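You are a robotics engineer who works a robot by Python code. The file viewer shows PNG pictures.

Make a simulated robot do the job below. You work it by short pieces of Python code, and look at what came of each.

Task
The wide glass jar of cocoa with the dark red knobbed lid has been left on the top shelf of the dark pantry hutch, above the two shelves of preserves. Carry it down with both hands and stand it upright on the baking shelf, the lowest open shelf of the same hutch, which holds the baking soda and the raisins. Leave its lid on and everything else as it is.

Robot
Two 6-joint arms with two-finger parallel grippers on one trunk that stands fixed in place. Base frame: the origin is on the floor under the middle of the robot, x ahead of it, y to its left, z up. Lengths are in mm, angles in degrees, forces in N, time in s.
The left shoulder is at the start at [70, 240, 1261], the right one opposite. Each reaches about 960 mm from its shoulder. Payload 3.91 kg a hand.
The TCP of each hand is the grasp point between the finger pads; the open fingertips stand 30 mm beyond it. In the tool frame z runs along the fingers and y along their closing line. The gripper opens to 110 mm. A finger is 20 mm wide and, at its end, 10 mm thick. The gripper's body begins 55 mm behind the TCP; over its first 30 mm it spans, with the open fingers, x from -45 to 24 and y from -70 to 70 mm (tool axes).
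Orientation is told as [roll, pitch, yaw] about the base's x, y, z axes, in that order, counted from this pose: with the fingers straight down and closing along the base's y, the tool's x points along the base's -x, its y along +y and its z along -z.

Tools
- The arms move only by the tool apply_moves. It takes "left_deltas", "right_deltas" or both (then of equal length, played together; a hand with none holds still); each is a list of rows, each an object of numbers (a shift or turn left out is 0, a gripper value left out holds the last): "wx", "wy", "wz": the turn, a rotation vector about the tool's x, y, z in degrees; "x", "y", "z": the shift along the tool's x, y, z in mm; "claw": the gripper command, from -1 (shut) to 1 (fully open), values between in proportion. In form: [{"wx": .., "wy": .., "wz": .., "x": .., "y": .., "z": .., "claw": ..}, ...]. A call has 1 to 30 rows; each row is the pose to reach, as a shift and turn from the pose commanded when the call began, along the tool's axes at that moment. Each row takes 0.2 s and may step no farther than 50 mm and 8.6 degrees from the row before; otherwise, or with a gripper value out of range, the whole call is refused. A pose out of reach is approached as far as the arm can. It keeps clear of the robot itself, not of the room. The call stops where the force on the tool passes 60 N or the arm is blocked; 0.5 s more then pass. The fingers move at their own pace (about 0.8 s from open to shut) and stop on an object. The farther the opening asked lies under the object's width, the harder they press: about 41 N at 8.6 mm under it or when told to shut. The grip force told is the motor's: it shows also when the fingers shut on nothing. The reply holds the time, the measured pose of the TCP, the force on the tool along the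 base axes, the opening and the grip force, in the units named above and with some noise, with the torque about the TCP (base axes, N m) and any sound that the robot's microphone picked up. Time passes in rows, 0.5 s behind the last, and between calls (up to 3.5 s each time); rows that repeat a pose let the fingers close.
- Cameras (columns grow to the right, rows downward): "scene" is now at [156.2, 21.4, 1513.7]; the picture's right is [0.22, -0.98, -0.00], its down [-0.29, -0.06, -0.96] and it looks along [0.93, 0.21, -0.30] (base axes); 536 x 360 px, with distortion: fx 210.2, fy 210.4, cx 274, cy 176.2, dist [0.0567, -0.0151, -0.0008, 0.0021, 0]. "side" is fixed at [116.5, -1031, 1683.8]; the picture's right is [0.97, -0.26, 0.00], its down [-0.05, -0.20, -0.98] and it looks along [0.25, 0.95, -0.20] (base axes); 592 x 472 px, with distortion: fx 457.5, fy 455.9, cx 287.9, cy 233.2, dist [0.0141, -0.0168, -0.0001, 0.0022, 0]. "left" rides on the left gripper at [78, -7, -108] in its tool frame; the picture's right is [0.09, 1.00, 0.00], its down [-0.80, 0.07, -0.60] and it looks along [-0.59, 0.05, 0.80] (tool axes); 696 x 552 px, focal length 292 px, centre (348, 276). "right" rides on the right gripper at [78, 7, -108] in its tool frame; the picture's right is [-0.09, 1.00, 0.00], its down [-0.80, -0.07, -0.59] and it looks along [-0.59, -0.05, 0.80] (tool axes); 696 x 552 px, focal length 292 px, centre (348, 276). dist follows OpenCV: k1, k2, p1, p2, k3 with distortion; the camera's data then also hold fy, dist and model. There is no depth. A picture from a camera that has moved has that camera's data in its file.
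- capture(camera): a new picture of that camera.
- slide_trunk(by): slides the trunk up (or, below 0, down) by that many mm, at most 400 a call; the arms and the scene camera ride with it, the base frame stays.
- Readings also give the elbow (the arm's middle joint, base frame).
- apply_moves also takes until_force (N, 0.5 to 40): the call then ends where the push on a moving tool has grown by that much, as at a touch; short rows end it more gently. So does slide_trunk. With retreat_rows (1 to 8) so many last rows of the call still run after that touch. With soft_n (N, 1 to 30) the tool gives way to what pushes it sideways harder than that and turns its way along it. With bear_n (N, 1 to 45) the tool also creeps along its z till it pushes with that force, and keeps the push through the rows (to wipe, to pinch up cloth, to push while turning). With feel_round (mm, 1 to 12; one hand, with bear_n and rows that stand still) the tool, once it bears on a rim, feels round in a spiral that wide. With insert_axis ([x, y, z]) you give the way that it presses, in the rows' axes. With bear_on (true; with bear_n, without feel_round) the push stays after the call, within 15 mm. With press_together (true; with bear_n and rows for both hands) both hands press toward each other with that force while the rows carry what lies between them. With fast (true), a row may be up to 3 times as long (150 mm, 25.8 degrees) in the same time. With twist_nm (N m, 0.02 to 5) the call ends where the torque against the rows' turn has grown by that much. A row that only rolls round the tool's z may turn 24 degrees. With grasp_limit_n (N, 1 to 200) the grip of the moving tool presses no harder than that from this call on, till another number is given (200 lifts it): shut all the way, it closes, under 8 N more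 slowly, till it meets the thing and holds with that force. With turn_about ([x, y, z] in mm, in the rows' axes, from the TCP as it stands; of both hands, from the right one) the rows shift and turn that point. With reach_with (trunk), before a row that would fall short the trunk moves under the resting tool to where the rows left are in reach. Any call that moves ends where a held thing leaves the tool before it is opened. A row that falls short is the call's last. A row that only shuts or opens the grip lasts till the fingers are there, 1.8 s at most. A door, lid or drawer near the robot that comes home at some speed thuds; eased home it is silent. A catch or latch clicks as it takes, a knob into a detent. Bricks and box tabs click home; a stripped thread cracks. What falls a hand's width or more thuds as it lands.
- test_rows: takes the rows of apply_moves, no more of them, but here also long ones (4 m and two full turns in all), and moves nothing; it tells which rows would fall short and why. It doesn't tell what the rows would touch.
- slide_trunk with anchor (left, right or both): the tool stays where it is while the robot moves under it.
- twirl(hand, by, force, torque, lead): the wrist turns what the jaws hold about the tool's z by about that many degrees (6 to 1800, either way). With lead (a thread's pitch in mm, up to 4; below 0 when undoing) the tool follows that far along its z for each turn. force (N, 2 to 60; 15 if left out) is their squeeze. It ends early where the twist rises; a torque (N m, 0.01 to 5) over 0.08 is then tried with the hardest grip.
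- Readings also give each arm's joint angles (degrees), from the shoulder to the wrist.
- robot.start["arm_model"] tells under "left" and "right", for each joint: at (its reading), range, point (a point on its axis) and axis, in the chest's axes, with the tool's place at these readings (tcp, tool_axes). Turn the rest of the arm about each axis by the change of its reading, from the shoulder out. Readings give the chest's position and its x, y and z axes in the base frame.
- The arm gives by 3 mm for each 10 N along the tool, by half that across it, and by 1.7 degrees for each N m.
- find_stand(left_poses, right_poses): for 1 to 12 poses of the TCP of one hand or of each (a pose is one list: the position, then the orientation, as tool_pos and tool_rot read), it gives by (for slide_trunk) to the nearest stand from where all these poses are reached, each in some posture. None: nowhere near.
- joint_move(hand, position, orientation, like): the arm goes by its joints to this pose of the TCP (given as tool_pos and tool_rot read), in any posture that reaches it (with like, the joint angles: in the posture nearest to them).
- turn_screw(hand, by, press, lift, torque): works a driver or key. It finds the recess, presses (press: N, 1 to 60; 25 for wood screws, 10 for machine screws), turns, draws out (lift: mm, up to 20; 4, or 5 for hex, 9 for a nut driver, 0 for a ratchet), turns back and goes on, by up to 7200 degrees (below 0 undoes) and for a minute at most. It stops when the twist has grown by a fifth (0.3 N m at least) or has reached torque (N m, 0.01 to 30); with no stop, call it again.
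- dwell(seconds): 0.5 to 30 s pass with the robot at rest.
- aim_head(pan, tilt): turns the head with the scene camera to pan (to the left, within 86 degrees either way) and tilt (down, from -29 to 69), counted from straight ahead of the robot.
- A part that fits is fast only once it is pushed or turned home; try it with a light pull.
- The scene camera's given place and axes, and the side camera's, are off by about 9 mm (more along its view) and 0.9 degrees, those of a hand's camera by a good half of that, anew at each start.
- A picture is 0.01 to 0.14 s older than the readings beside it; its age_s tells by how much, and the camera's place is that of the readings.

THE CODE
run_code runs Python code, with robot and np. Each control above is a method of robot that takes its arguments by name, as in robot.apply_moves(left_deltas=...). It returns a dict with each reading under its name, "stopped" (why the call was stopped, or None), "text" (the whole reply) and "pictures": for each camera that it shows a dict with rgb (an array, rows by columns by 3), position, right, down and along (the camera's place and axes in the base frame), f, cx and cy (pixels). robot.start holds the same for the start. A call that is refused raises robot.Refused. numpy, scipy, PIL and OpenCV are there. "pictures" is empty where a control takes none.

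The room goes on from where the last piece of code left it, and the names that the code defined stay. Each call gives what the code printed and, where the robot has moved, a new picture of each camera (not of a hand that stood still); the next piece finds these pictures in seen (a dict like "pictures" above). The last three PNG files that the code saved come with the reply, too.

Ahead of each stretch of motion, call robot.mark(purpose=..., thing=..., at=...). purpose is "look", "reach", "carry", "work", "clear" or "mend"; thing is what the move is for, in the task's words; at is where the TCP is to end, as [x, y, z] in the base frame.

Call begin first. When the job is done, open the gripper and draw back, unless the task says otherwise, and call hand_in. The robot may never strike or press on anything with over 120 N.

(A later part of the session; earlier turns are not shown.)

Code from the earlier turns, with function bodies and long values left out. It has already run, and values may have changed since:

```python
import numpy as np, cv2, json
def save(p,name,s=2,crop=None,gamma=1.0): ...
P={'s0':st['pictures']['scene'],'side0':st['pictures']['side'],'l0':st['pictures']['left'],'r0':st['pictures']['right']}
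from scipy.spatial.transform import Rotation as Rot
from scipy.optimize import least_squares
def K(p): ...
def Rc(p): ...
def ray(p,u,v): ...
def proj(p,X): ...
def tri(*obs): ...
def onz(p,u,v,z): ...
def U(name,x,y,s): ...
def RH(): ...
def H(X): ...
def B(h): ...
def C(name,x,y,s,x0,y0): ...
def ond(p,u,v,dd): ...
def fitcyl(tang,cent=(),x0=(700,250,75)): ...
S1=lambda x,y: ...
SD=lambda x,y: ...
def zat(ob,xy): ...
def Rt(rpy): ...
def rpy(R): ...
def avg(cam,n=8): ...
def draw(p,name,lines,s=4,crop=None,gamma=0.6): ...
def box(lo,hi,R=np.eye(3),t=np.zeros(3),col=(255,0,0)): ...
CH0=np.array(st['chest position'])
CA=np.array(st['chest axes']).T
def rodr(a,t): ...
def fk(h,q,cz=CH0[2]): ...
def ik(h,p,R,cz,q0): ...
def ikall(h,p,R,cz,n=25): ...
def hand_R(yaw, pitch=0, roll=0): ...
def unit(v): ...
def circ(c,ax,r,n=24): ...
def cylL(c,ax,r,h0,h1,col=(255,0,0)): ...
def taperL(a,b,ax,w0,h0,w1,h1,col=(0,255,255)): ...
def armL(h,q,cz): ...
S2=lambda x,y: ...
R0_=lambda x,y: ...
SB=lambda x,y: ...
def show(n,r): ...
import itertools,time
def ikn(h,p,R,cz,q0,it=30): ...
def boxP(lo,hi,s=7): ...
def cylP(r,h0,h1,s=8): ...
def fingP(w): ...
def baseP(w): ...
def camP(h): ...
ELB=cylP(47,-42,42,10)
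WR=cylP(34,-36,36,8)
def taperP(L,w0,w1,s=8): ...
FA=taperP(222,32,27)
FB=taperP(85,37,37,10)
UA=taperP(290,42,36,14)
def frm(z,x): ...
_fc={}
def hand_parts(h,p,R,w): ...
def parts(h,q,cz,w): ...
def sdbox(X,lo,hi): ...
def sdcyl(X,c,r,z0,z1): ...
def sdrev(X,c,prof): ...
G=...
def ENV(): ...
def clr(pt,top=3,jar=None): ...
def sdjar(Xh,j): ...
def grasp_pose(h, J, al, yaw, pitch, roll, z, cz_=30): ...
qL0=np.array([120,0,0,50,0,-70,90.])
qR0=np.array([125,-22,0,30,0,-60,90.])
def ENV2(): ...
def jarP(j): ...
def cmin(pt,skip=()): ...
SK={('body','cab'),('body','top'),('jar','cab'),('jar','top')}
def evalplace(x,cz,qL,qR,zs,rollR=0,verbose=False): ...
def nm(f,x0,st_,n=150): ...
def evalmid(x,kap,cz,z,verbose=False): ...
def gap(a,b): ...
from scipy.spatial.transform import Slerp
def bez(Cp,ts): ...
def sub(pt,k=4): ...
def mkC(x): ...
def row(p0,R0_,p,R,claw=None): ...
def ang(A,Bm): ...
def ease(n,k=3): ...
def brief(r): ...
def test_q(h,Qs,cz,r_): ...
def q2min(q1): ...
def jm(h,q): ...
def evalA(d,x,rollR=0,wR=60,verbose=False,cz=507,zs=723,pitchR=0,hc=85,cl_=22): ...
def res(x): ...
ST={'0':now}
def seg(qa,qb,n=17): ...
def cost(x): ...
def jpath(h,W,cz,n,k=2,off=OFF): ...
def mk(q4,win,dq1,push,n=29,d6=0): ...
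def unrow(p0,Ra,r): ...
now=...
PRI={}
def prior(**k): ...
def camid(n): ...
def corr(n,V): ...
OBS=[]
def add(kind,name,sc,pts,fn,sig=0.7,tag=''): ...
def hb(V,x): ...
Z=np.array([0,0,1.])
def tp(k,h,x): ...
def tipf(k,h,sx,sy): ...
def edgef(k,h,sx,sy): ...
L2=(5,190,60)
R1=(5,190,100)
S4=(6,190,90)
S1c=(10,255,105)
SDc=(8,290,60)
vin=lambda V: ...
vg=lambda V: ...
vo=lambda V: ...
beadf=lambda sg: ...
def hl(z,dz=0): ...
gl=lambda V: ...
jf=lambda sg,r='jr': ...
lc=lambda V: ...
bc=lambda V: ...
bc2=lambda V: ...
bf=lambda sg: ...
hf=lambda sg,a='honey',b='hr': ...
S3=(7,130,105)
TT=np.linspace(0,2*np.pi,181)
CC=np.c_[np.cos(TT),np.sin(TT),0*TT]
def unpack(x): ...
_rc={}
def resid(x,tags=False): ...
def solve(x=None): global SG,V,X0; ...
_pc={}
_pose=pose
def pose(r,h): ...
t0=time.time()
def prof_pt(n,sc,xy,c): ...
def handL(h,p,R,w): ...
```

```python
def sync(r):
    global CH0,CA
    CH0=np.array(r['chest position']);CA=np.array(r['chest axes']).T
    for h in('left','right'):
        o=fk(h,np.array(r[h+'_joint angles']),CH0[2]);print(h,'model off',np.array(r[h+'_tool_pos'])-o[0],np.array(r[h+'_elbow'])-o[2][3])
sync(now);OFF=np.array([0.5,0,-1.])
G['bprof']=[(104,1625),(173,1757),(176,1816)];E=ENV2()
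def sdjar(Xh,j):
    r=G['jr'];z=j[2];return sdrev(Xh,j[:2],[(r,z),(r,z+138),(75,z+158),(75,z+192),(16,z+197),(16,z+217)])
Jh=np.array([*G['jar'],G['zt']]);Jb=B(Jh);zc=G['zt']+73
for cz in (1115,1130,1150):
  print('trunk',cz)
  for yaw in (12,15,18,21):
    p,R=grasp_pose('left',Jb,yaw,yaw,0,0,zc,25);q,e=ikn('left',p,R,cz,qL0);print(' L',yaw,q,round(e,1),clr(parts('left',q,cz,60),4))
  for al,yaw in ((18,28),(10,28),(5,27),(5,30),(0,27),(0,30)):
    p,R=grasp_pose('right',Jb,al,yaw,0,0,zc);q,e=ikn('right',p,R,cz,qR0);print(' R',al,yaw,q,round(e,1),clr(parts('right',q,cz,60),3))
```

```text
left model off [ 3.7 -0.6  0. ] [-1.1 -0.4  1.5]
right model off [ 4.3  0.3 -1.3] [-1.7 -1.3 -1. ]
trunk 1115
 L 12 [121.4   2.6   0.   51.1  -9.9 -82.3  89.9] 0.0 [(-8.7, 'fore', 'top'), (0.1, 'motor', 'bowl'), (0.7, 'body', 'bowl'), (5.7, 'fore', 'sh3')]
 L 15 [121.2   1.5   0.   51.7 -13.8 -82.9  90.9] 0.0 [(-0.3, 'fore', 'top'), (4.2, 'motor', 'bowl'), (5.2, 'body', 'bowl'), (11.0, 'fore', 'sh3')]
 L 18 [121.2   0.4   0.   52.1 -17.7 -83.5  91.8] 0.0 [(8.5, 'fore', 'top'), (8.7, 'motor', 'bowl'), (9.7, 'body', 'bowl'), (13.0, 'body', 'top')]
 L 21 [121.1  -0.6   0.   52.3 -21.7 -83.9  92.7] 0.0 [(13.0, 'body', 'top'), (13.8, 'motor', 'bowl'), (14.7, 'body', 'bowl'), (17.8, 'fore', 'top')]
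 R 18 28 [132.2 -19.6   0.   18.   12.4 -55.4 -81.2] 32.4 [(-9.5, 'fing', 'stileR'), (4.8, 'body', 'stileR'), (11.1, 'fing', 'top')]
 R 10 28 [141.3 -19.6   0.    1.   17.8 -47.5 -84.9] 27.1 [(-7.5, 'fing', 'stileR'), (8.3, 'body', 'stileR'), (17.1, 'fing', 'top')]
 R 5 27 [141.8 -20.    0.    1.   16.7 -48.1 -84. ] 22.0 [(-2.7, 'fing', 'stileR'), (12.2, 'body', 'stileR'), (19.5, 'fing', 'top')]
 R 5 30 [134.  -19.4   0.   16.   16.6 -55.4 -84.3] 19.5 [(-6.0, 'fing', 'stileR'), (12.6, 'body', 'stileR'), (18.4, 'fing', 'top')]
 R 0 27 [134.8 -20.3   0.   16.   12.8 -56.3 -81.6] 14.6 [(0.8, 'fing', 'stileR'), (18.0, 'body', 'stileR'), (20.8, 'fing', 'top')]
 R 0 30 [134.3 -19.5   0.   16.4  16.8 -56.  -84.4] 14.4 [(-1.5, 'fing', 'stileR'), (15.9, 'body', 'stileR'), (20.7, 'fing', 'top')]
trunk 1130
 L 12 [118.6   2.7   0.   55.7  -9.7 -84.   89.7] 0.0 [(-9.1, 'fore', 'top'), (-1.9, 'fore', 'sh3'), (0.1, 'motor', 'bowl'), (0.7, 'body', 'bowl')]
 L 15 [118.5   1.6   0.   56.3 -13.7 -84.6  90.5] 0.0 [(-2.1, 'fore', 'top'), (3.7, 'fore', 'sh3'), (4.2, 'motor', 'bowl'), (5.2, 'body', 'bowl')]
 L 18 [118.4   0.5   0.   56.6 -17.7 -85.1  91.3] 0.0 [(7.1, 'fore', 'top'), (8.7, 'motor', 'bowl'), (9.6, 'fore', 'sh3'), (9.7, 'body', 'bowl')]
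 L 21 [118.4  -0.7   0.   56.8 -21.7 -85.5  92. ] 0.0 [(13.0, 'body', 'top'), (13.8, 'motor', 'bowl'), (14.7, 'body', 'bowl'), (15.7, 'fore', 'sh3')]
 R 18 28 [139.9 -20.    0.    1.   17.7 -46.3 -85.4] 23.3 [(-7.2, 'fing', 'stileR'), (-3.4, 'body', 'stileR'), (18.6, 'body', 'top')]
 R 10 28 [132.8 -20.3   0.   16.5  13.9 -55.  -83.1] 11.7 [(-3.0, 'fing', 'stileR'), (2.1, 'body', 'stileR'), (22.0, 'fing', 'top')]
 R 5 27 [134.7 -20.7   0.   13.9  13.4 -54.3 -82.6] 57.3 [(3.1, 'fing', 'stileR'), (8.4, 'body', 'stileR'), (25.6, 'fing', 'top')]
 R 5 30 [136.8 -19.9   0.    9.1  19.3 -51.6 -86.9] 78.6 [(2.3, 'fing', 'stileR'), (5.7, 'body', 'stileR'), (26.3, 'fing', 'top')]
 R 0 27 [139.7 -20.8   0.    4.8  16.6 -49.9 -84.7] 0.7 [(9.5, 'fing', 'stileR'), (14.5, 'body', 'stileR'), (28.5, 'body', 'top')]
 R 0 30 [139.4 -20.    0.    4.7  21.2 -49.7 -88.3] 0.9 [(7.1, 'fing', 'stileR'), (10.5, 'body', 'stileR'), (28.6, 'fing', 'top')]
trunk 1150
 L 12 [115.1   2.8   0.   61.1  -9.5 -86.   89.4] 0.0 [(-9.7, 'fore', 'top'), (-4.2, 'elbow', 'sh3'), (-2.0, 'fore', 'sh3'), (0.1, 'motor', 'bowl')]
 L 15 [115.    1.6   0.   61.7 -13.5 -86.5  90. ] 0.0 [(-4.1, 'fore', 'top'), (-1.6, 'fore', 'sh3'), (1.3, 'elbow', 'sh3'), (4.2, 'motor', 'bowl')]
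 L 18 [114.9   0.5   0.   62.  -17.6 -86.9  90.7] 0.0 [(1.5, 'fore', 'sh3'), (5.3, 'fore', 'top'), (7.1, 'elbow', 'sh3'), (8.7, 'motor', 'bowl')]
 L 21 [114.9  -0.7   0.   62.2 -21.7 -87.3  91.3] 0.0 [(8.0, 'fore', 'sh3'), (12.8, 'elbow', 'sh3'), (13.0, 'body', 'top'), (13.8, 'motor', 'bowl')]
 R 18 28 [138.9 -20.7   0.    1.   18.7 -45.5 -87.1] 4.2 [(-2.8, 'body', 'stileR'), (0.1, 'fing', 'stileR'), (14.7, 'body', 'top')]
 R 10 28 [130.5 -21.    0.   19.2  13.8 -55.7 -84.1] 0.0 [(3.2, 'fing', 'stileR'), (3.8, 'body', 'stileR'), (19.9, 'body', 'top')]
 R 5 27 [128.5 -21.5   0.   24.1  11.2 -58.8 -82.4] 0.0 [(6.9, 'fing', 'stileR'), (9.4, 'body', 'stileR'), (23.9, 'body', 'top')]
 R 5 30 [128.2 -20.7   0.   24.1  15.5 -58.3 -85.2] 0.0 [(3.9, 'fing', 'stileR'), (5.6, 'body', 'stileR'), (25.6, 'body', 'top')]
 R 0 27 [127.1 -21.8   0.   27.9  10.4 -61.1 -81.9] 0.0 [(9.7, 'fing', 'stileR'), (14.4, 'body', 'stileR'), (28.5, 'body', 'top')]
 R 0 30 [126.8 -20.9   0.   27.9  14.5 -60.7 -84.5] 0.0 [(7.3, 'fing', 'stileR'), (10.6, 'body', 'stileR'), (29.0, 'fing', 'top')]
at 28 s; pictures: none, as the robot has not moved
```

```python
OFF=np.array([4.,0,-1.])
def parts(h,q,cz,w):
    p,R,pts,axs=fk(h,q,cz);p=p+OFF;pts=pts.copy();pts[5]+=OFF;pts[4]+=OFF*0.3;f=unit(pts[5]-pts[4])
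    d=hand_parts(h,p,R,w)
    d.update(wrist=WR@frm(axs[5],f)+pts[5],fore=np.r_[FA@frm(f,axs[5])+pts[4],FB@frm(-f,axs[3])+pts[4]],elbow=ELB@frm(axs[3],f)+pts[3],upper=UA@frm(pts[3]-pts[2],axs[3])+pts[2])
    return d
def evalA(d,x,delta=0,verbose=False,cz=506,zs=723,hc=73,cl_=25):
    s,ga,yr=x[:3];Jb=B([d,s,zs])
    p,R=grasp_pose('left',Jb,ga,ga,0,0,zs+hc,cl_);a,e1=ikn('left',p,R,cz,[85,-10,0,115,-40,-100,80])
    p,R=grasp_pose('right',Jb,ga-delta,yr,0,0,zs+hc);b,e2=ikn('right',p,R,cz,[88,-20,0,70,60,-80,-110])
    b2,_=ikn('right',p+9*unit(np.r_[Jb[:2]-(p+30*R[:,2])[:2],0]),R,cz,b)
    cl=cmin(parts('left',a,cz,60),SK);cr=cmin(parts('right',b,cz,60),SK);cj=cmin({'jar':jarP([d,s,zs])},SK)
    m=min(jm('left',a).min(),jm('right',b2).min())
    if verbose: print(d,np.array(x),a,b,round(e1+e2,1),[(round(c[0],1),)+c[1:] for c in(cl,cr,cj)],round(m,1))
    return min(cl[0],cr[0],cj[0])-20*max(0,0.7-m)-5*(e1+e2)
SK|={('fing','cab'),('fing','top')}
for kw in (dict(delta=0),dict(delta=0,hc=95),dict(delta=23),dict(delta=23,hc=90)):
  print(kw)
  for d in (565,580,595,610):
    x=nm(lambda x:-evalA(d,x,**kw),[-260,36,72],[15,6,6],120);evalA(d,x,verbose=True,**kw)
```

```text
{'delta': 0}
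565 [-252.5   31.6   77.8] [  80.8  -13.4    0.   123.7  -47.1 -105.7   70.6] [  80.3  -21.2    0.    81.3   57.3  -83.1 -106.9] 0.0 [(32.1, 'elbow', 'cab'), (32.0, 'cam', 'stileR'), (32.0, 'jar', 'honey')] 0.7
580 [-258.3   33.    77.4] [  80.   -12.5    0.   121.8  -47.  -103.8   72.5] [  81.2  -21.2    0.    77.7   57.3  -81.2 -109. ] 0.0 [(26.8, 'elbow', 'cab'), (19.0, 'cam', 'stileR'), (18.8, 'jar', 'honey')] 0.8
595 [-263.5   31.7   76.6] [  79.5   -9.3    0.   120.4  -42.3 -103.9   75.4] [  82.   -21.3    0.    75.    56.8  -79.7 -110.4] 0.0 [(7.1, 'elbow', 'cab'), (7.1, 'body', 'stileR'), (7.1, 'jar', 'honey')] 0.7
610 [-270.8   30.6   84.9] [  79.    -6.6    0.   118.6  -38.3 -103.1   78.1] [  85.6  -19.     0.    63.8   68.4  -79.2 -118.6] 0.0 [(-8.0, 'elbow', 'cab'), (-8.2, 'body', 'stileR'), (-6.1, 'jar', 'honey')] 3.1
{'delta': 0, 'hc': 95}
565 [-250.2   33.5   76.1] [  84.   -13.9    0.   120.7  -49.7 -105.5   70.3] [  83.2  -21.2    0.    79.5   55.7  -82.3 -105.3] 0.0 [(34.1, 'elbow', 'cab'), (33.9, 'cam', 'stileR'), (33.9, 'jar', 'honey')] 0.7
580 [-255.5   33.5   75.6] [  83.3  -11.8    0.   119.2  -47.3 -104.7   72.6] [  84.   -21.3    0.    76.3   55.5  -80.6 -107.1] 0.0 [(21.1, 'elbow', 'cab'), (21.1, 'cam', 'stileR'), (21.1, 'jar', 'honey')] 0.7
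595 [-262.4   33.1   74.6] [  82.7   -9.7    0.   117.5  -44.4 -103.8   75. ] [  84.8  -21.3    0.    73.4   54.8  -78.8 -108.5] 0.0 [(8.4, 'elbow', 'cab'), (8.0, 'body', 'stileR'), (8.2, 'jar', 'honey')] 0.7
610 [-261.3   34.6   76.5] [  82.3   -8.3    0.   116.2  -44.2 -102.7   76.3] [  86.4  -21.3    0.    68.2   57.5  -76.9 -111.8] 0.0 [(-0.1, 'elbow', 'cab'), (-2.4, 'cam', 'stileR'), (2.8, 'jar', 'honey')] 0.8
{'delta': 23}
565 [-242.3   34.5   83.8] [  81.   -14.7    0.   124.2  -51.3 -104.7   68.8] [  79.6  -21.2    0.    83.9   63.   -86.  -105.8] 0.0 [(40.4, 'elbow', 'cab'), (40.3, 'cam', 'stileR'), (40.3, 'jar', 'honey')] 0.7
580 [-248.2   34.7   83. ] [  80.3  -12.6    0.   122.6  -49.  -103.9   71.3] [  80.3  -21.2    0.    81.    62.4  -84.5 -107.6] 0.0 [(27.6, 'elbow', 'cab'), (27.5, 'cam', 'stileR'), (27.5, 'jar', 'honey')] 0.7
595 [-254.3   34.6   82.1] [  79.7  -10.6    0.   120.9  -46.6 -103.1   73.8] [  81.1  -21.3    0.    78.1   61.7  -83.  -109.3] 0.0 [(15.2, 'elbow', 'cab'), (15.2, 'cam', 'stileR'), (15.2, 'jar', 'honey')] 0.7
610 [-259.8   36.1   81.1] [  79.    -9.9    0.   118.8  -46.9 -101.1   75.6] [  82.   -21.3    0.    74.8   61.1  -81.2 -111.2] 0.0 [(11.4, 'elbow', 'cab'), (4.3, 'cam', 'stileR'), (4.2, 'jar', 'honey')] 0.7
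{'delta': 23, 'hc': 90}
565 [-240.4   36.1   82.6] [  83.4  -15.1    0.   121.9  -53.4 -104.4   68.6] [  81.9  -21.1    0.    82.5   61.9  -85.3 -104.7] 0.0 [(42.0, 'elbow', 'cab'), (42.1, 'cam', 'stileR'), (41.9, 'jar', 'honey')] 0.8
580 [-245.6   36.4   81.6] [  82.8  -13.2    0.   120.3  -51.4 -103.6   70.9] [  82.5  -21.2    0.    79.8   61.   -83.8 -106.3] 0.0 [(29.8, 'elbow', 'cab'), (29.7, 'cam', 'stileR'), (29.7, 'jar', 'honey')] 0.7
595 [-251.8   36.3   80.7] [  82.1  -11.2    0.   118.6  -49.  -102.8   73.3] [  83.3  -21.3    0.    76.9   60.3  -82.3 -108. ] 0.0 [(17.4, 'elbow', 'cab'), (17.4, 'cam', 'stileR'), (17.4, 'jar', 'honey')] 0.7
610 [-258.3   36.1   79.6] [  81.6   -9.2    0.   116.9  -46.5 -101.9   75.7] [  84.1  -21.3    0.    74.1   59.6  -80.6 -109.6] 0.0 [(5.8, 'elbow', 'cab'), (5.9, 'cam', 'stileR'), (5.6, 'jar', 'honey')] 0.7
at 28 s; pictures: none, as the robot has not moved
```

```python
CZ1=1143.;KAP=43.;HC=85.;CLZ=20.
def G2(d,s,z,ga):
    Jb=B([d,s,z]);return grasp_pose('left',Jb,ga,ga,0,0,z+HC,CLZ),grasp_pose('right',Jb,ga,ga+KAP,0,0,z+HC)
def evalpose(poses,j,cz,qs=None,k=1,skip=SK):
    (pl,Rl),(pr,Rr)=poses;qs=qs or (np.array([110,-5,0,75,-25,-90,85.]),np.array([110,-15,0,55,50,-70,-105.]))
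    a,e1=ikn('left',pl,Rl,cz,qs[0]);b,e2=ikn('right',pr,Rr,cz,qs[1]);u=unit(pl-pr)
    a2,_=ikn('left',pl-8*u,Rl,cz,a);b2,_=ikn('right',pr+9*u,Rr,cz,b)
    cl=cmin(sub(parts('left',a,cz,60),k),skip);cr=cmin(sub(parts('right',b,cz,60),k),skip);cj=cmin({'jar':jarP(j)},skip)
    m=min(jm('left',a).min(),jm('left',a2).min(),jm('right',b2).min(),(b2[3]-15)/3)
    return dict(a=a,b=b,e=e1+e2,c=(cl,cr,cj),m=m)
def pe(o,pre=''): print(pre,o['a'],o['b'],round(o['e'],1),[(round(c[0]),)+c[1:] for c in o['c']],'jm',round(o['m'],1))
def sc_(o): return min(c[0] for c in o['c'])-20*max(0,1.5-o['m'])-5*o['e']
zt=G['zt']
for d in (585,595,605):
    f=lambda x:evalpose(G2(d,x[0],zt,x[1]),[d,x[0],zt],CZ1)
    x=nm(lambda x:-sc_(f(x)),[-285,22],[10,5],60);pe(f(x),(d,x))
```

```text
(585, array([-299.4,   15.8])) [117.8  -0.6   0.   70.3 -16.4 -97.8  87.9] [ 126.2  -13.5    0.    30.    52.2  -68.1 -103.9] 0.0 [(19, 'elbow', 'sh3'), (19, 'fing', 'stileR'), (38, 'jar', 'bowl')] jm 4.9
(595, array([-299.6,   17. ])) [117.8  -0.4   0.   69.4 -17.4 -96.8  88. ] [ 129.3  -13.6    0.    22.1   55.7  -65.2 -108.5] 0.0 [(15, 'fing', 'bowl'), (15, 'fing', 'stileR'), (33, 'jar', 'bowl')] jm 2.3
(605, array([-309.7,   14.2])) [117.7   0.7   0.   67.  -13.6 -94.4  88.5] [ 130.1  -13.8    0.    20.2   53.3  -63.5 -108.1] 0.0 [(7, 'motor', 'bowl'), (7, 'fing', 'stileR'), (37, 'jar', 'bowl')] jm 1.5
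at 28 s; pictures: none, as the robot has not moved
```

```python
CZ2=506.
def sweep(x):
    o=evalpose(G2(x[0],x[1],zt+15,x[2]),[x[0],x[1],zt+15],CZ1,k=3)
    X=H(np.concatenate(list(parts('left',o['a'],CZ1,60).values())+list(parts('right',o['b'],CZ1,60).values())+[jarP([x[0],x[1],zt+15])]))
    c=sdbox(X,[G['df'],-486,-1e4],[960,355,1e4]).min();return o,c
def f(x): o,c=sweep(x);return 3*max(0,35-c)+20*max(0,3-o['m'])+0.2*np.linalg.norm([x[0]-590,x[1]+298,3*(x[2]-17)])+5*o['e']
O1=nm(f,[415,-310,15],[10,10,5],120);o,c=sweep(O1);pe(o,(O1,c))
def optpath(A,Bq,mid,cz,n=13,want=25,qs=None,ends=None):
    ts=np.linspace(0,1,n)
    def path(x,ts): return bez(np.r_[[A],x.reshape(-1,4),[Bq]],ts)
    def res(x):
        W=path(x,ts);r=[];q=qs
        for t,w in zip(ts[1:-1],W[1:-1]):
            o=evalpose(G2(*w),w[:3],cz,q,k=4);q=(o['a'],o['b'])
            r+=[4*max(0,want-c[0]) for c in o['c']]+[40*max(0,2.2-o['m']),5*o['e']]
            Xj=H(jarP(w[:3])-[0,0,12]);r.append(8*max(0,13-min(E['cab'](Xj).min(),E['top'](Xj).min())))
        return np.r_[r,(np.diff(W,axis=0)*[1,1,1,4]).ravel()]
    s=least_squares(res,np.ravel(mid).astype(float),max_nfev=14,diff_step=1e-3,x_scale=np.tile([10,10,10,3],len(mid)))
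    return np.r_[[A],s.x.reshape(-1,4),[Bq]]
t0=time.time()
Cout=optpath([590,-298,zt+15,17],[O1[0],O1[1],zt+15,O1[2]],[[530,-298,zt+15,17],[470,-300,zt+15,16]],CZ1,9)
for w in bez(Cout,np.linspace(0,1,7)): pe(evalpose(G2(*w),w[:3],CZ1),w)
z1=zt+15-(CZ1-CZ2)
Cin=optpath([O1[0],O1[1],z1,O1[2]],[576,-257,738,33],[[430,-330,850,8],[420,-340,740,5],[500,-290,738,22]],CZ2,17)
for w in bez(Cin,np.linspace(0,1,15)): pe(evalpose(G2(*w),w[:3],CZ2),w)
print(time.time()-t0)
```

```text
(array([ 411.5, -299.9,   17.1]), np.float64(34.999997818348845)) [ 124.8  -15.2    0.    76.4  -31.7 -111.6   86.9] [120.1  -4.4   0.   61.9  56.2 -89.2 -87.1] 0.0 [(90, '', ''), (90, '', ''), (83, 'jar', 'stileR')] jm 3.4
[ 590.  -298.  1640.2   17. ] [120.2  -0.6   0.   66.2 -17.6 -96.1  88.3] [ 138.7  -13.     0.     4.5   61.7  -60.8 -116.6] 0.3 [(11, 'motor', 'bowl'), (17, 'fing', 'stileR'), (33, 'jar', 'bowl')] jm -4.0
[ 560.1 -297.2 1640.2   16.9] [120.5  -2.7   0.   69.1 -19.6 -99.4  88.1] [ 127.7  -12.1    0.    30.5   54.1  -70.3 -103.5] 0.0 [(30, 'fing', 'bowl'), (27, 'fing', 'stileR'), (37, 'jar', 'stileR')] jm 5.1
[ 530.3 -297.3 1640.2   16.9] [ 121.    -5.     0.    71.4  -21.8 -102.3   87.8] [124.4 -10.9   0.   40.2  52.9 -75.3 -98.8] 0.0 [(49, 'fing', 'bowl'), (42, 'fing', 'stileR'), (37, 'jar', 'stileR')] jm 8.4
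[ 500.6 -297.9 1640.2   17. ] [ 121.7   -7.5    0.    73.2  -24.2 -104.9   87.6] [122.5  -9.5   0.   47.3  52.9 -79.4 -95.3] 0.0 [(68, 'elbow', 'sh3'), (67, 'fing', 'stileR'), (40, 'jar', 'stileR')] jm 10.1
[ 470.9 -298.8 1640.2   17. ] [ 122.6  -10.     0.    74.6  -26.7 -107.3   87.3] [121.3  -7.9   0.   53.   53.6 -83.  -92.4] 0.0 [(85, 'elbow', 'sh3'), (90, '', ''), (49, 'jar', 'stileR')] jm 7.7
[ 441.2 -299.5 1640.2   17.1] [ 123.6  -12.6    0.    75.6  -29.2 -109.5   87.1] [120.5  -6.2   0.   57.8  54.7 -86.3 -89.7] 0.0 [(90, '', ''), (90, '', ''), (63, 'jar', 'stileR')] jm 5.5
[ 411.5 -299.9 1640.2   17.1] [ 124.8  -15.2    0.    76.4  -31.7 -111.6   86.9] [120.1  -4.4   0.   61.9  56.2 -89.2 -87.1] 0.0 [(90, '', ''), (90, '', ''), (83, 'jar', 'stileR')] jm 3.4
[ 411.5 -299.9 1003.2   17.1] [ 124.8  -15.2    0.    76.4  -31.7 -111.6   86.9] [120.1  -4.4   0.   61.9  56.2 -89.2 -87.1] 0.0 [(82, 'fing', 'sh2'), (90, '', ''), (56, 'jar', 'sh2')] jm 3.4
[ 417.8 -302.9  981.1   18.8] [ 121.4  -16.6    0.    80.8  -35.6 -112.    85. ] [116.5  -4.5   0.   65.3  57.7 -89.1 -87.5] 0.0 [(77, 'fing', 'sh2'), (90, '', ''), (49, 'jar', 'sh2')] jm 3.0
[ 423.5 -303.6  958.3   19.9] [ 117.9  -17.7    0.    85.3  -38.7 -112.4   83. ] [112.9  -4.9   0.   69.1  58.3 -89.3 -87.3] 0.0 [(73, 'fing', 'sh2'), (90, '', ''), (44, 'jar', 'sh2')] jm 2.6
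[ 429.5 -302.6  935.4   20.7] [ 114.6  -18.7    0.    89.9  -41.2 -112.7   80.9] [109.4  -5.6   0.   73.   58.3 -89.6 -87. ] 0.0 [(70, 'fing', 'sh2'), (90, '', ''), (38, 'jar', 'sh2')] jm 2.3
[ 436.4 -300.2  912.9   21.3] [ 111.3  -19.4    0.    94.3  -43.2 -112.8   78.8] [106.1  -6.5   0.   76.6  58.  -89.8 -86.9] 0.0 [(73, 'fing', 'sh2'), (90, '', ''), (35, 'jar', 'sh2')] jm 2.2
[ 444.6 -296.7  891.3   21.8] [ 108.2  -19.8    0.    98.3  -44.7 -112.8   76.9] [102.9  -7.7   0.   79.7  57.3 -89.8 -87. ] 0.0 [(82, 'fing', 'sh2'), (90, '', ''), (27, 'jar', 'sh2')] jm 2.2
[ 454.4 -292.6  870.7   22.5] [ 105.2  -19.8    0.   102.   -45.8 -112.5   75.2] [100.   -9.    0.   82.   56.6 -89.7 -87.5] 0.0 [(86, 'elbow', 'cab'), (90, '', ''), (23, 'jar', 'sh2')] jm 2.2
[ 466.1 -288.   851.5   23.3] [ 102.3  -19.6    0.   105.3  -46.6 -112.1   73.8] [ 97.3 -10.6   0.   83.6  55.8 -89.3 -88.6] 0.0 [(81, 'elbow', 'cab'), (90, '', ''), (36, 'jar', 'sh2')] jm 2.4
[ 479.6 -283.2  833.5   24.3] [  99.6  -18.9    0.   108.1  -47.  -111.4   72.7] [ 94.8 -12.2   0.   84.4  55.2 -88.5 -90.2] 0.0 [(73, 'elbow', 'cab'), (80, 'fing', 'stileR'), (54, 'jar', 'sh2')] jm 2.9
[ 494.7 -278.4  816.7   25.5] [  97.   -18.     0.   110.4  -47.2 -110.6   72. ] [ 92.6 -13.9   0.   84.2  54.8 -87.5 -92.3] 0.0 [(65, 'elbow', 'cab'), (68, 'fing', 'stileR'), (60, 'jar', 'stileR')] jm 3.8
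[ 511.1 -273.6  800.8   27. ] [  94.4  -16.9    0.   112.4  -47.3 -109.6   71.7] [ 90.7 -15.5   0.   83.3  54.7 -86.3 -94.8] 0.0 [(55, 'elbow', 'cab'), (58, 'fing', 'stileR'), (53, 'jar', 'honey')] jm 4.9
[ 528.2 -269.1  785.6   28.5] [  91.9  -15.6    0.   114.1  -47.2 -108.5   71.7] [ 89.  -17.    0.   81.8  54.9 -84.9 -97.7] 0.0 [(45, 'elbow', 'cab'), (52, 'fing', 'stileR'), (43, 'jar', 'honey')] jm 5.0
[ 545.3 -264.8  770.4   30.1] [  89.3  -14.1    0.   115.5  -47.  -107.3   72. ] [  87.5  -18.3    0.    79.8   55.4  -83.4 -100.7] 0.0 [(35, 'elbow', 'cab'), (45, 'fing', 'stileR'), (34, 'jar', 'honey')] jm 3.6
[ 561.6 -260.8  754.8   31.7] [  86.7  -12.7    0.   116.8  -46.7 -106.    72.5] [  86.1  -19.6    0.    77.8   56.   -82.  -103.8] 0.0 [(26, 'elbow', 'cab'), (38, 'fing', 'stileR'), (27, 'jar', 'honey')] jm 2.4
[ 576. -257.  738.   33.] [  84.   -11.4    0.   118.3  -46.3 -104.9   73.1] [  84.6  -20.7    0.    76.2   56.4  -80.9 -106.7] 0.0 [(18, 'elbow', 'cab'), (25, 'cam', 'stileR'), (22, 'jar', 'honey')] jm 1.3
30.194826364517212
at 28 s; pictures: none, as the robot has not moved
```

```python
CZ1=1148.;HC=78.
robot.mark(purpose="reach",thing="wide glass jar of cocoa",at=now['right_tool_pos'])
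now=robot.slide_trunk(by=float(CZ1-now['chest position'][2]),anchor='both');brief(now);sync(now);ST['3']=now
print(now['trunk travel left (down, up)'])
czn=now['chest position'][2]
zc=G['zt']+74
pL1,RL1=grasp_pose('left',Jb,21.5,21.5,0,0,zc,24);pR1,RR1=grasp_pose('right',Jb,-2,28,0,0,zc)
def turn(p,R,deg,about):
    Q=Rot.from_euler('z',deg,degrees=True).as_matrix();c=p+R@np.array(about,float);return c+Q@(p-c),Q@R
pL1o,RL1o=turn(pL1,RL1,3.5,[0,0,-80])
def cpath(Ps,R_a,R_b,ts):
    sl=Slerp([0,1],Rot.from_matrix([R_a,R_b]));return [(p,sl(min(1,t*1.15)).as_matrix()) for p,t in zip(bez(np.array(Ps),ts),ts)]
def check(PL,PR,r,j=None,w=60,every=1):
    cz=r['chest position'][2];a=np.array(r['left_joint angles']);b=np.array(r['right_joint angles'])
    for i,(l_,r_) in enumerate(zip(PL,PR)):
        a,e1=ikn('left',*l_,cz,a);b,e2=ikn('right',*r_,cz,b)
        if i%every and i!=len(PL)-1: continue
        A=parts('left',a,cz,w);Bq=parts('right',b,cz,w)
        print(i,'L',clr(A,2,j),'R',clr(Bq,2,j),gap(sub(A,2),sub(Bq,2)),'jm',round(jm('left',a).min(),1),round(jm('right',b).min(),1),'q4',round(b[3]),round(e1+e2,1))
def mkrows(PS,cur,claw=None): return [row(*cur,p,R,claw) for p,R in PS]
pl,Rl=pose(now,'left');pr,Rr=pose(now,'right');ts=ease(10,3)
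PL=cpath([pl,pL1o-150*RL1o[:,2],pL1o-85*RL1o[:,2]],Rl,RL1o,ts);PR=cpath([pr,pR1-110*RR1[:,2]+[10,-25,0],pR1-70*RR1[:,2]],Rr,RR1,ts)
check(PL,PR,now,Jh)
print(robot.test_rows(left_deltas=mkrows(PL,(pl,Rl)),right_deltas=mkrows(PR,(pr,Rr)))['text'])
u=unit(pL1-pR1);print(u*100)
ext_l=[(pL1o,RL1o),(pL1,RL1),(pL1-7*u,RL1)];ext_r=[(pR1-12*RR1[:,2],RR1),(pR1,RR1),(pR1+9*u,RR1)]
dl=B([586,-298,0])-B([*G['jar'],0])
for f_ in (.33,.66,1): ext_l.append((pL1-7*u+f_*dl+[0,0,4],RL1));ext_r.append((pR1+9*u+f_*dl+[0,0,4],RR1))
check(ext_l,ext_r,now)
print(robot.test_rows(left_deltas=mkrows(PL+ext_l,(pl,Rl)),right_deltas=mkrows(PR+ext_r,(pr,Rr)))['text'])
```

```text
stopped: None t 30.2 chest [3.2, 0.1, 1149.2]
left [512.9, 167.7, 1711.9] [-92.8, 0.1, 89.9] F [-0.6, 0.2, 0.7] M [-0.02, -0.04, 0.03] w 59.2 q [117.9, -8.6, 0.0, 81.4, -8.0, -106.4, 91.5]
right [558.6, -40.1, 1703.5] [-90.1, 0.1, 125.3] F [-0.1, 0.3, 0.8] M [-0.05, 0.03, 0.01] w 59.4 q [116.0, -9.6, 0.0, 71.1, 26.7, -94.1, -83.4]
left model off [ 4.1 -2.  -0.5] [-2.3 -2.6  1.3]
right model off [ 4.3 -3.3 -0.3] [-2.4 -3.7  3.5]
[-644.0, 296.0]
0 L [(58.8, 'fing', 'top'), (63.6, 'elbow', 'sh3')] R [(184.6, 'fing', 'JAR'), (247.3, 'body', 'JAR')] (123.9, 'cam', 'motor') jm 8.4 13.1 q4 71 0.0
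1 L [(52.8, 'fing', 'top'), (60.8, 'elbow', 'sh3')] R [(172.0, 'fing', 'JAR'), (234.5, 'body', 'JAR')] (119.6, 'cam', 'motor') jm 8.1 11.8 q4 70 0.0
2 L [(45.4, 'fing', 'top'), (57.1, 'elbow', 'sh3')] R [(97.0, 'fing', 'stileR'), (153.8, 'fing', 'JAR')] (112.5, 'cam', 'motor') jm 8.0 10.0 q4 68 0.0
3 L [(40.0, 'fing', 'top'), (53.0, 'elbow', 'sh3')] R [(76.7, 'fing', 'stileR'), (109.2, 'fing', 'wallR')] (101.2, 'cam', 'motor') jm 8.5 7.8 q4 66 0.0
4 L [(33.8, 'fing', 'top'), (49.1, 'body', 'top')] R [(58.8, 'fing', 'stileR'), (83.7, 'fing', 'top')] (88.4, 'cam', 'motor') jm 9.5 6.0 q4 63 0.0
5 L [(31.5, 'fing', 'top'), (37.3, 'body', 'top')] R [(42.5, 'fing', 'stileR'), (67.0, 'fing', 'top')] (74.4, 'cam', 'motor') jm 11.1 4.3 q4 60 0.0
6 L [(25.4, 'body', 'top'), (30.5, 'fing', 'top')] R [(28.3, 'fing', 'stileR'), (53.0, 'fing', 'top')] (59.2, 'cam', 'motor') jm 13.2 2.9 q4 57 0.0
7 L [(17.4, 'body', 'top'), (30.1, 'fing', 'top')] R [(21.0, 'fing', 'stileR'), (44.5, 'fing', 'top')] (48.6, 'cam', 'motor') jm 14.9 2.1 q4 55 0.0
8 L [(14.1, 'body', 'top'), (30.0, 'fing', 'top')] R [(19.0, 'fing', 'stileR'), (40.1, 'fing', 'top')] (44.8, 'cam', 'motor') jm 15.9 1.7 q4 53 0.0
9 L [(14.0, 'body', 'top'), (30.0, 'fing', 'top')] R [(19.1, 'fing', 'stileR'), (38.4, 'fing', 'top')] (42.7, 'cam', 'motor') jm 16.4 1.5 q4 53 0.0
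every row is in reach
[-17.   98.5   0. ]
0 L [(13.1, 'fore', 'sh3'), (13.7, 'motor', 'bowl')] R [(10.0, 'fing', 'stileR'), (24.2, 'body', 'stileR')] (39.5, 'cam', 'motor') jm 21.5 1.4 q4 35 0.0
1 L [(9.8, 'fore', 'sh3'), (14.0, 'body', 'top')] R [(10.0, 'fing', 'stileR'), (15.6, 'body', 'stileR')] (40.5, 'cam', 'motor') jm 22.0 1.4 q4 30 0.0
2 L [(13.5, 'fore', 'sh3'), (14.0, 'body', 'top')] R [(18.7, 'fing', 'stileR'), (22.4, 'body', 'stileR')] (24.9, 'cam', 'motor') jm 21.4 0.8 q4 28 0.0
3 L [(18.0, 'body', 'top'), (21.0, 'fore', 'sh3')] R [(26.8, 'fing', 'stileR'), (34.0, 'fing', 'top')] (24.9, 'cam', 'motor') jm 20.7 0.4 q4 38 0.0
4 L [(18.0, 'body', 'top'), (26.6, 'elbow', 'sh3')] R [(35.2, 'fing', 'stileR'), (38.0, 'fing', 'top')] (24.9, 'cam', 'motor') jm 19.6 -0.2 q4 46 0.0
5 L [(18.0, 'body', 'top'), (27.7, 'fing', 'bowl')] R [(42.0, 'fing', 'top'), (50.6, 'fing', 'stileR')] (24.9, 'cam', 'motor') jm 15.6 -0.7 q4 53 0.0
every row is in reach
at 30 s; pictures: scene, side
```

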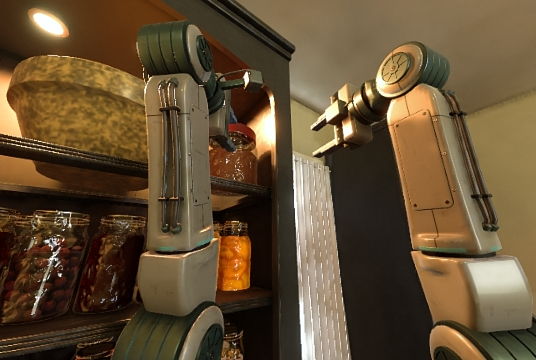

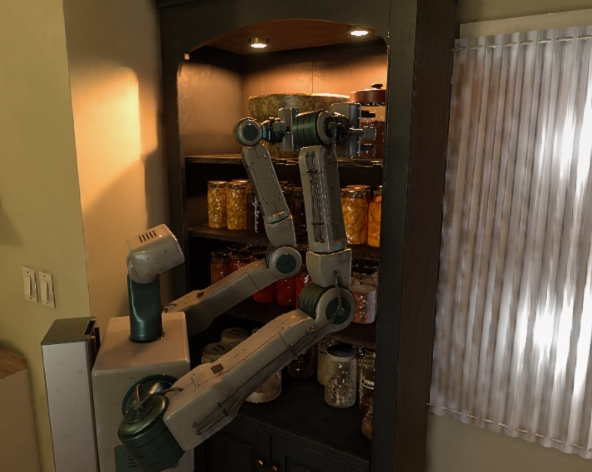

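```python
P['s5']=avg('scene')
robot.mark(purpose="reach",thing="wide glass jar of cocoa",at=pR1.tolist())
now=robot.apply_moves(left_deltas=mkrows(PL,(pl,Rl)),right_deltas=mkrows(PR,(pr,Rr)));brief(now);sync(now);ST['4']=now
print(PL[-1][0],PR[-1][0],rpy(PL[-1][1]),rpy(PR[-1][1]))
P['s6']=avg('scene');P['side4']=avg('side');P['l3']=avg('left');P['r2']=avg('right')
def envL(j=None):
    g=G;L=[]
    for d,s in((g['ds'],g['sR']),(g['df'],g['sR']),(g['df'],-484)): L.append(([B([d,s,z]) for z in np.linspace(300,1900,30)],(0,255,255)))
    for z in (g['zt'],g['zt']-19,g['z3'],g['z2'],g['zb']): L.append(([B([g['ds'],s,z]) for s in np.linspace(-416,280,12)],(0,255,255)))
    for r_,z in g['bprof']: L.append((circ(B([*g['bowl'],z]),Z,r_,48),(255,255,0)))
    if j is not None:
        for r_,z in((g['jr'],6),(g['jr'],138),(75,159),(75,192)): L.append((circ(B(np.array(j)+[0,0,z]),Z,r_,48),(0,255,0)))
    return L
draw(corr('l3',V),'a.png',envL(Jh),2.2,(0,0,696,380),0.7);draw(corr('r2',V),'b.png',envL(Jh),2.2,(0,0,696,380),0.6);draw(corr('s6',V),'c.png',envL(Jh),4,(0,0,400,360),0.6)
```

```text
stopped: None t 33.4 chest [3.5, 0.4, 1149.4]
left [571.7, 269.2, 1699.4] [-90.0, -0.1, 115.1] F [0.9, -0.3, -0.3] M [-0.02, 0.0, 0.0] w 59.2 q [115.1, -5.7, 0.0, 73.8, -30.5, -98.6, 87.6]
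right [619.9, 88.4, 1697.3] [-89.7, 0.1, 117.8] F [-0.2, -0.1, 0.6] M [0.04, 0.0, 0.02] w 59.4 q [119.4, -21.7, 0.0, 52.8, 8.6, -79.0, -81.3]
left joints allow a turn about the tool's z of : [260.0, -80.0]
right joints allow a turn about the tool's z of : [250.0, -90.0]
left model off [ 3.6 -1.3  0.1] [-2.1 -2.4  3.2]
right model off [ 3.8 -0.7 -2.2] [ 0.6 -0.8 -0.7]
[ 572.2  270.7 1699.2] [ 620.7   87.9 1699.2] [-90.   0. 115.] [-90.   0. 118.]
at 33 s; pictures: scene, right, left, side, a.png, b.png, c.png
```

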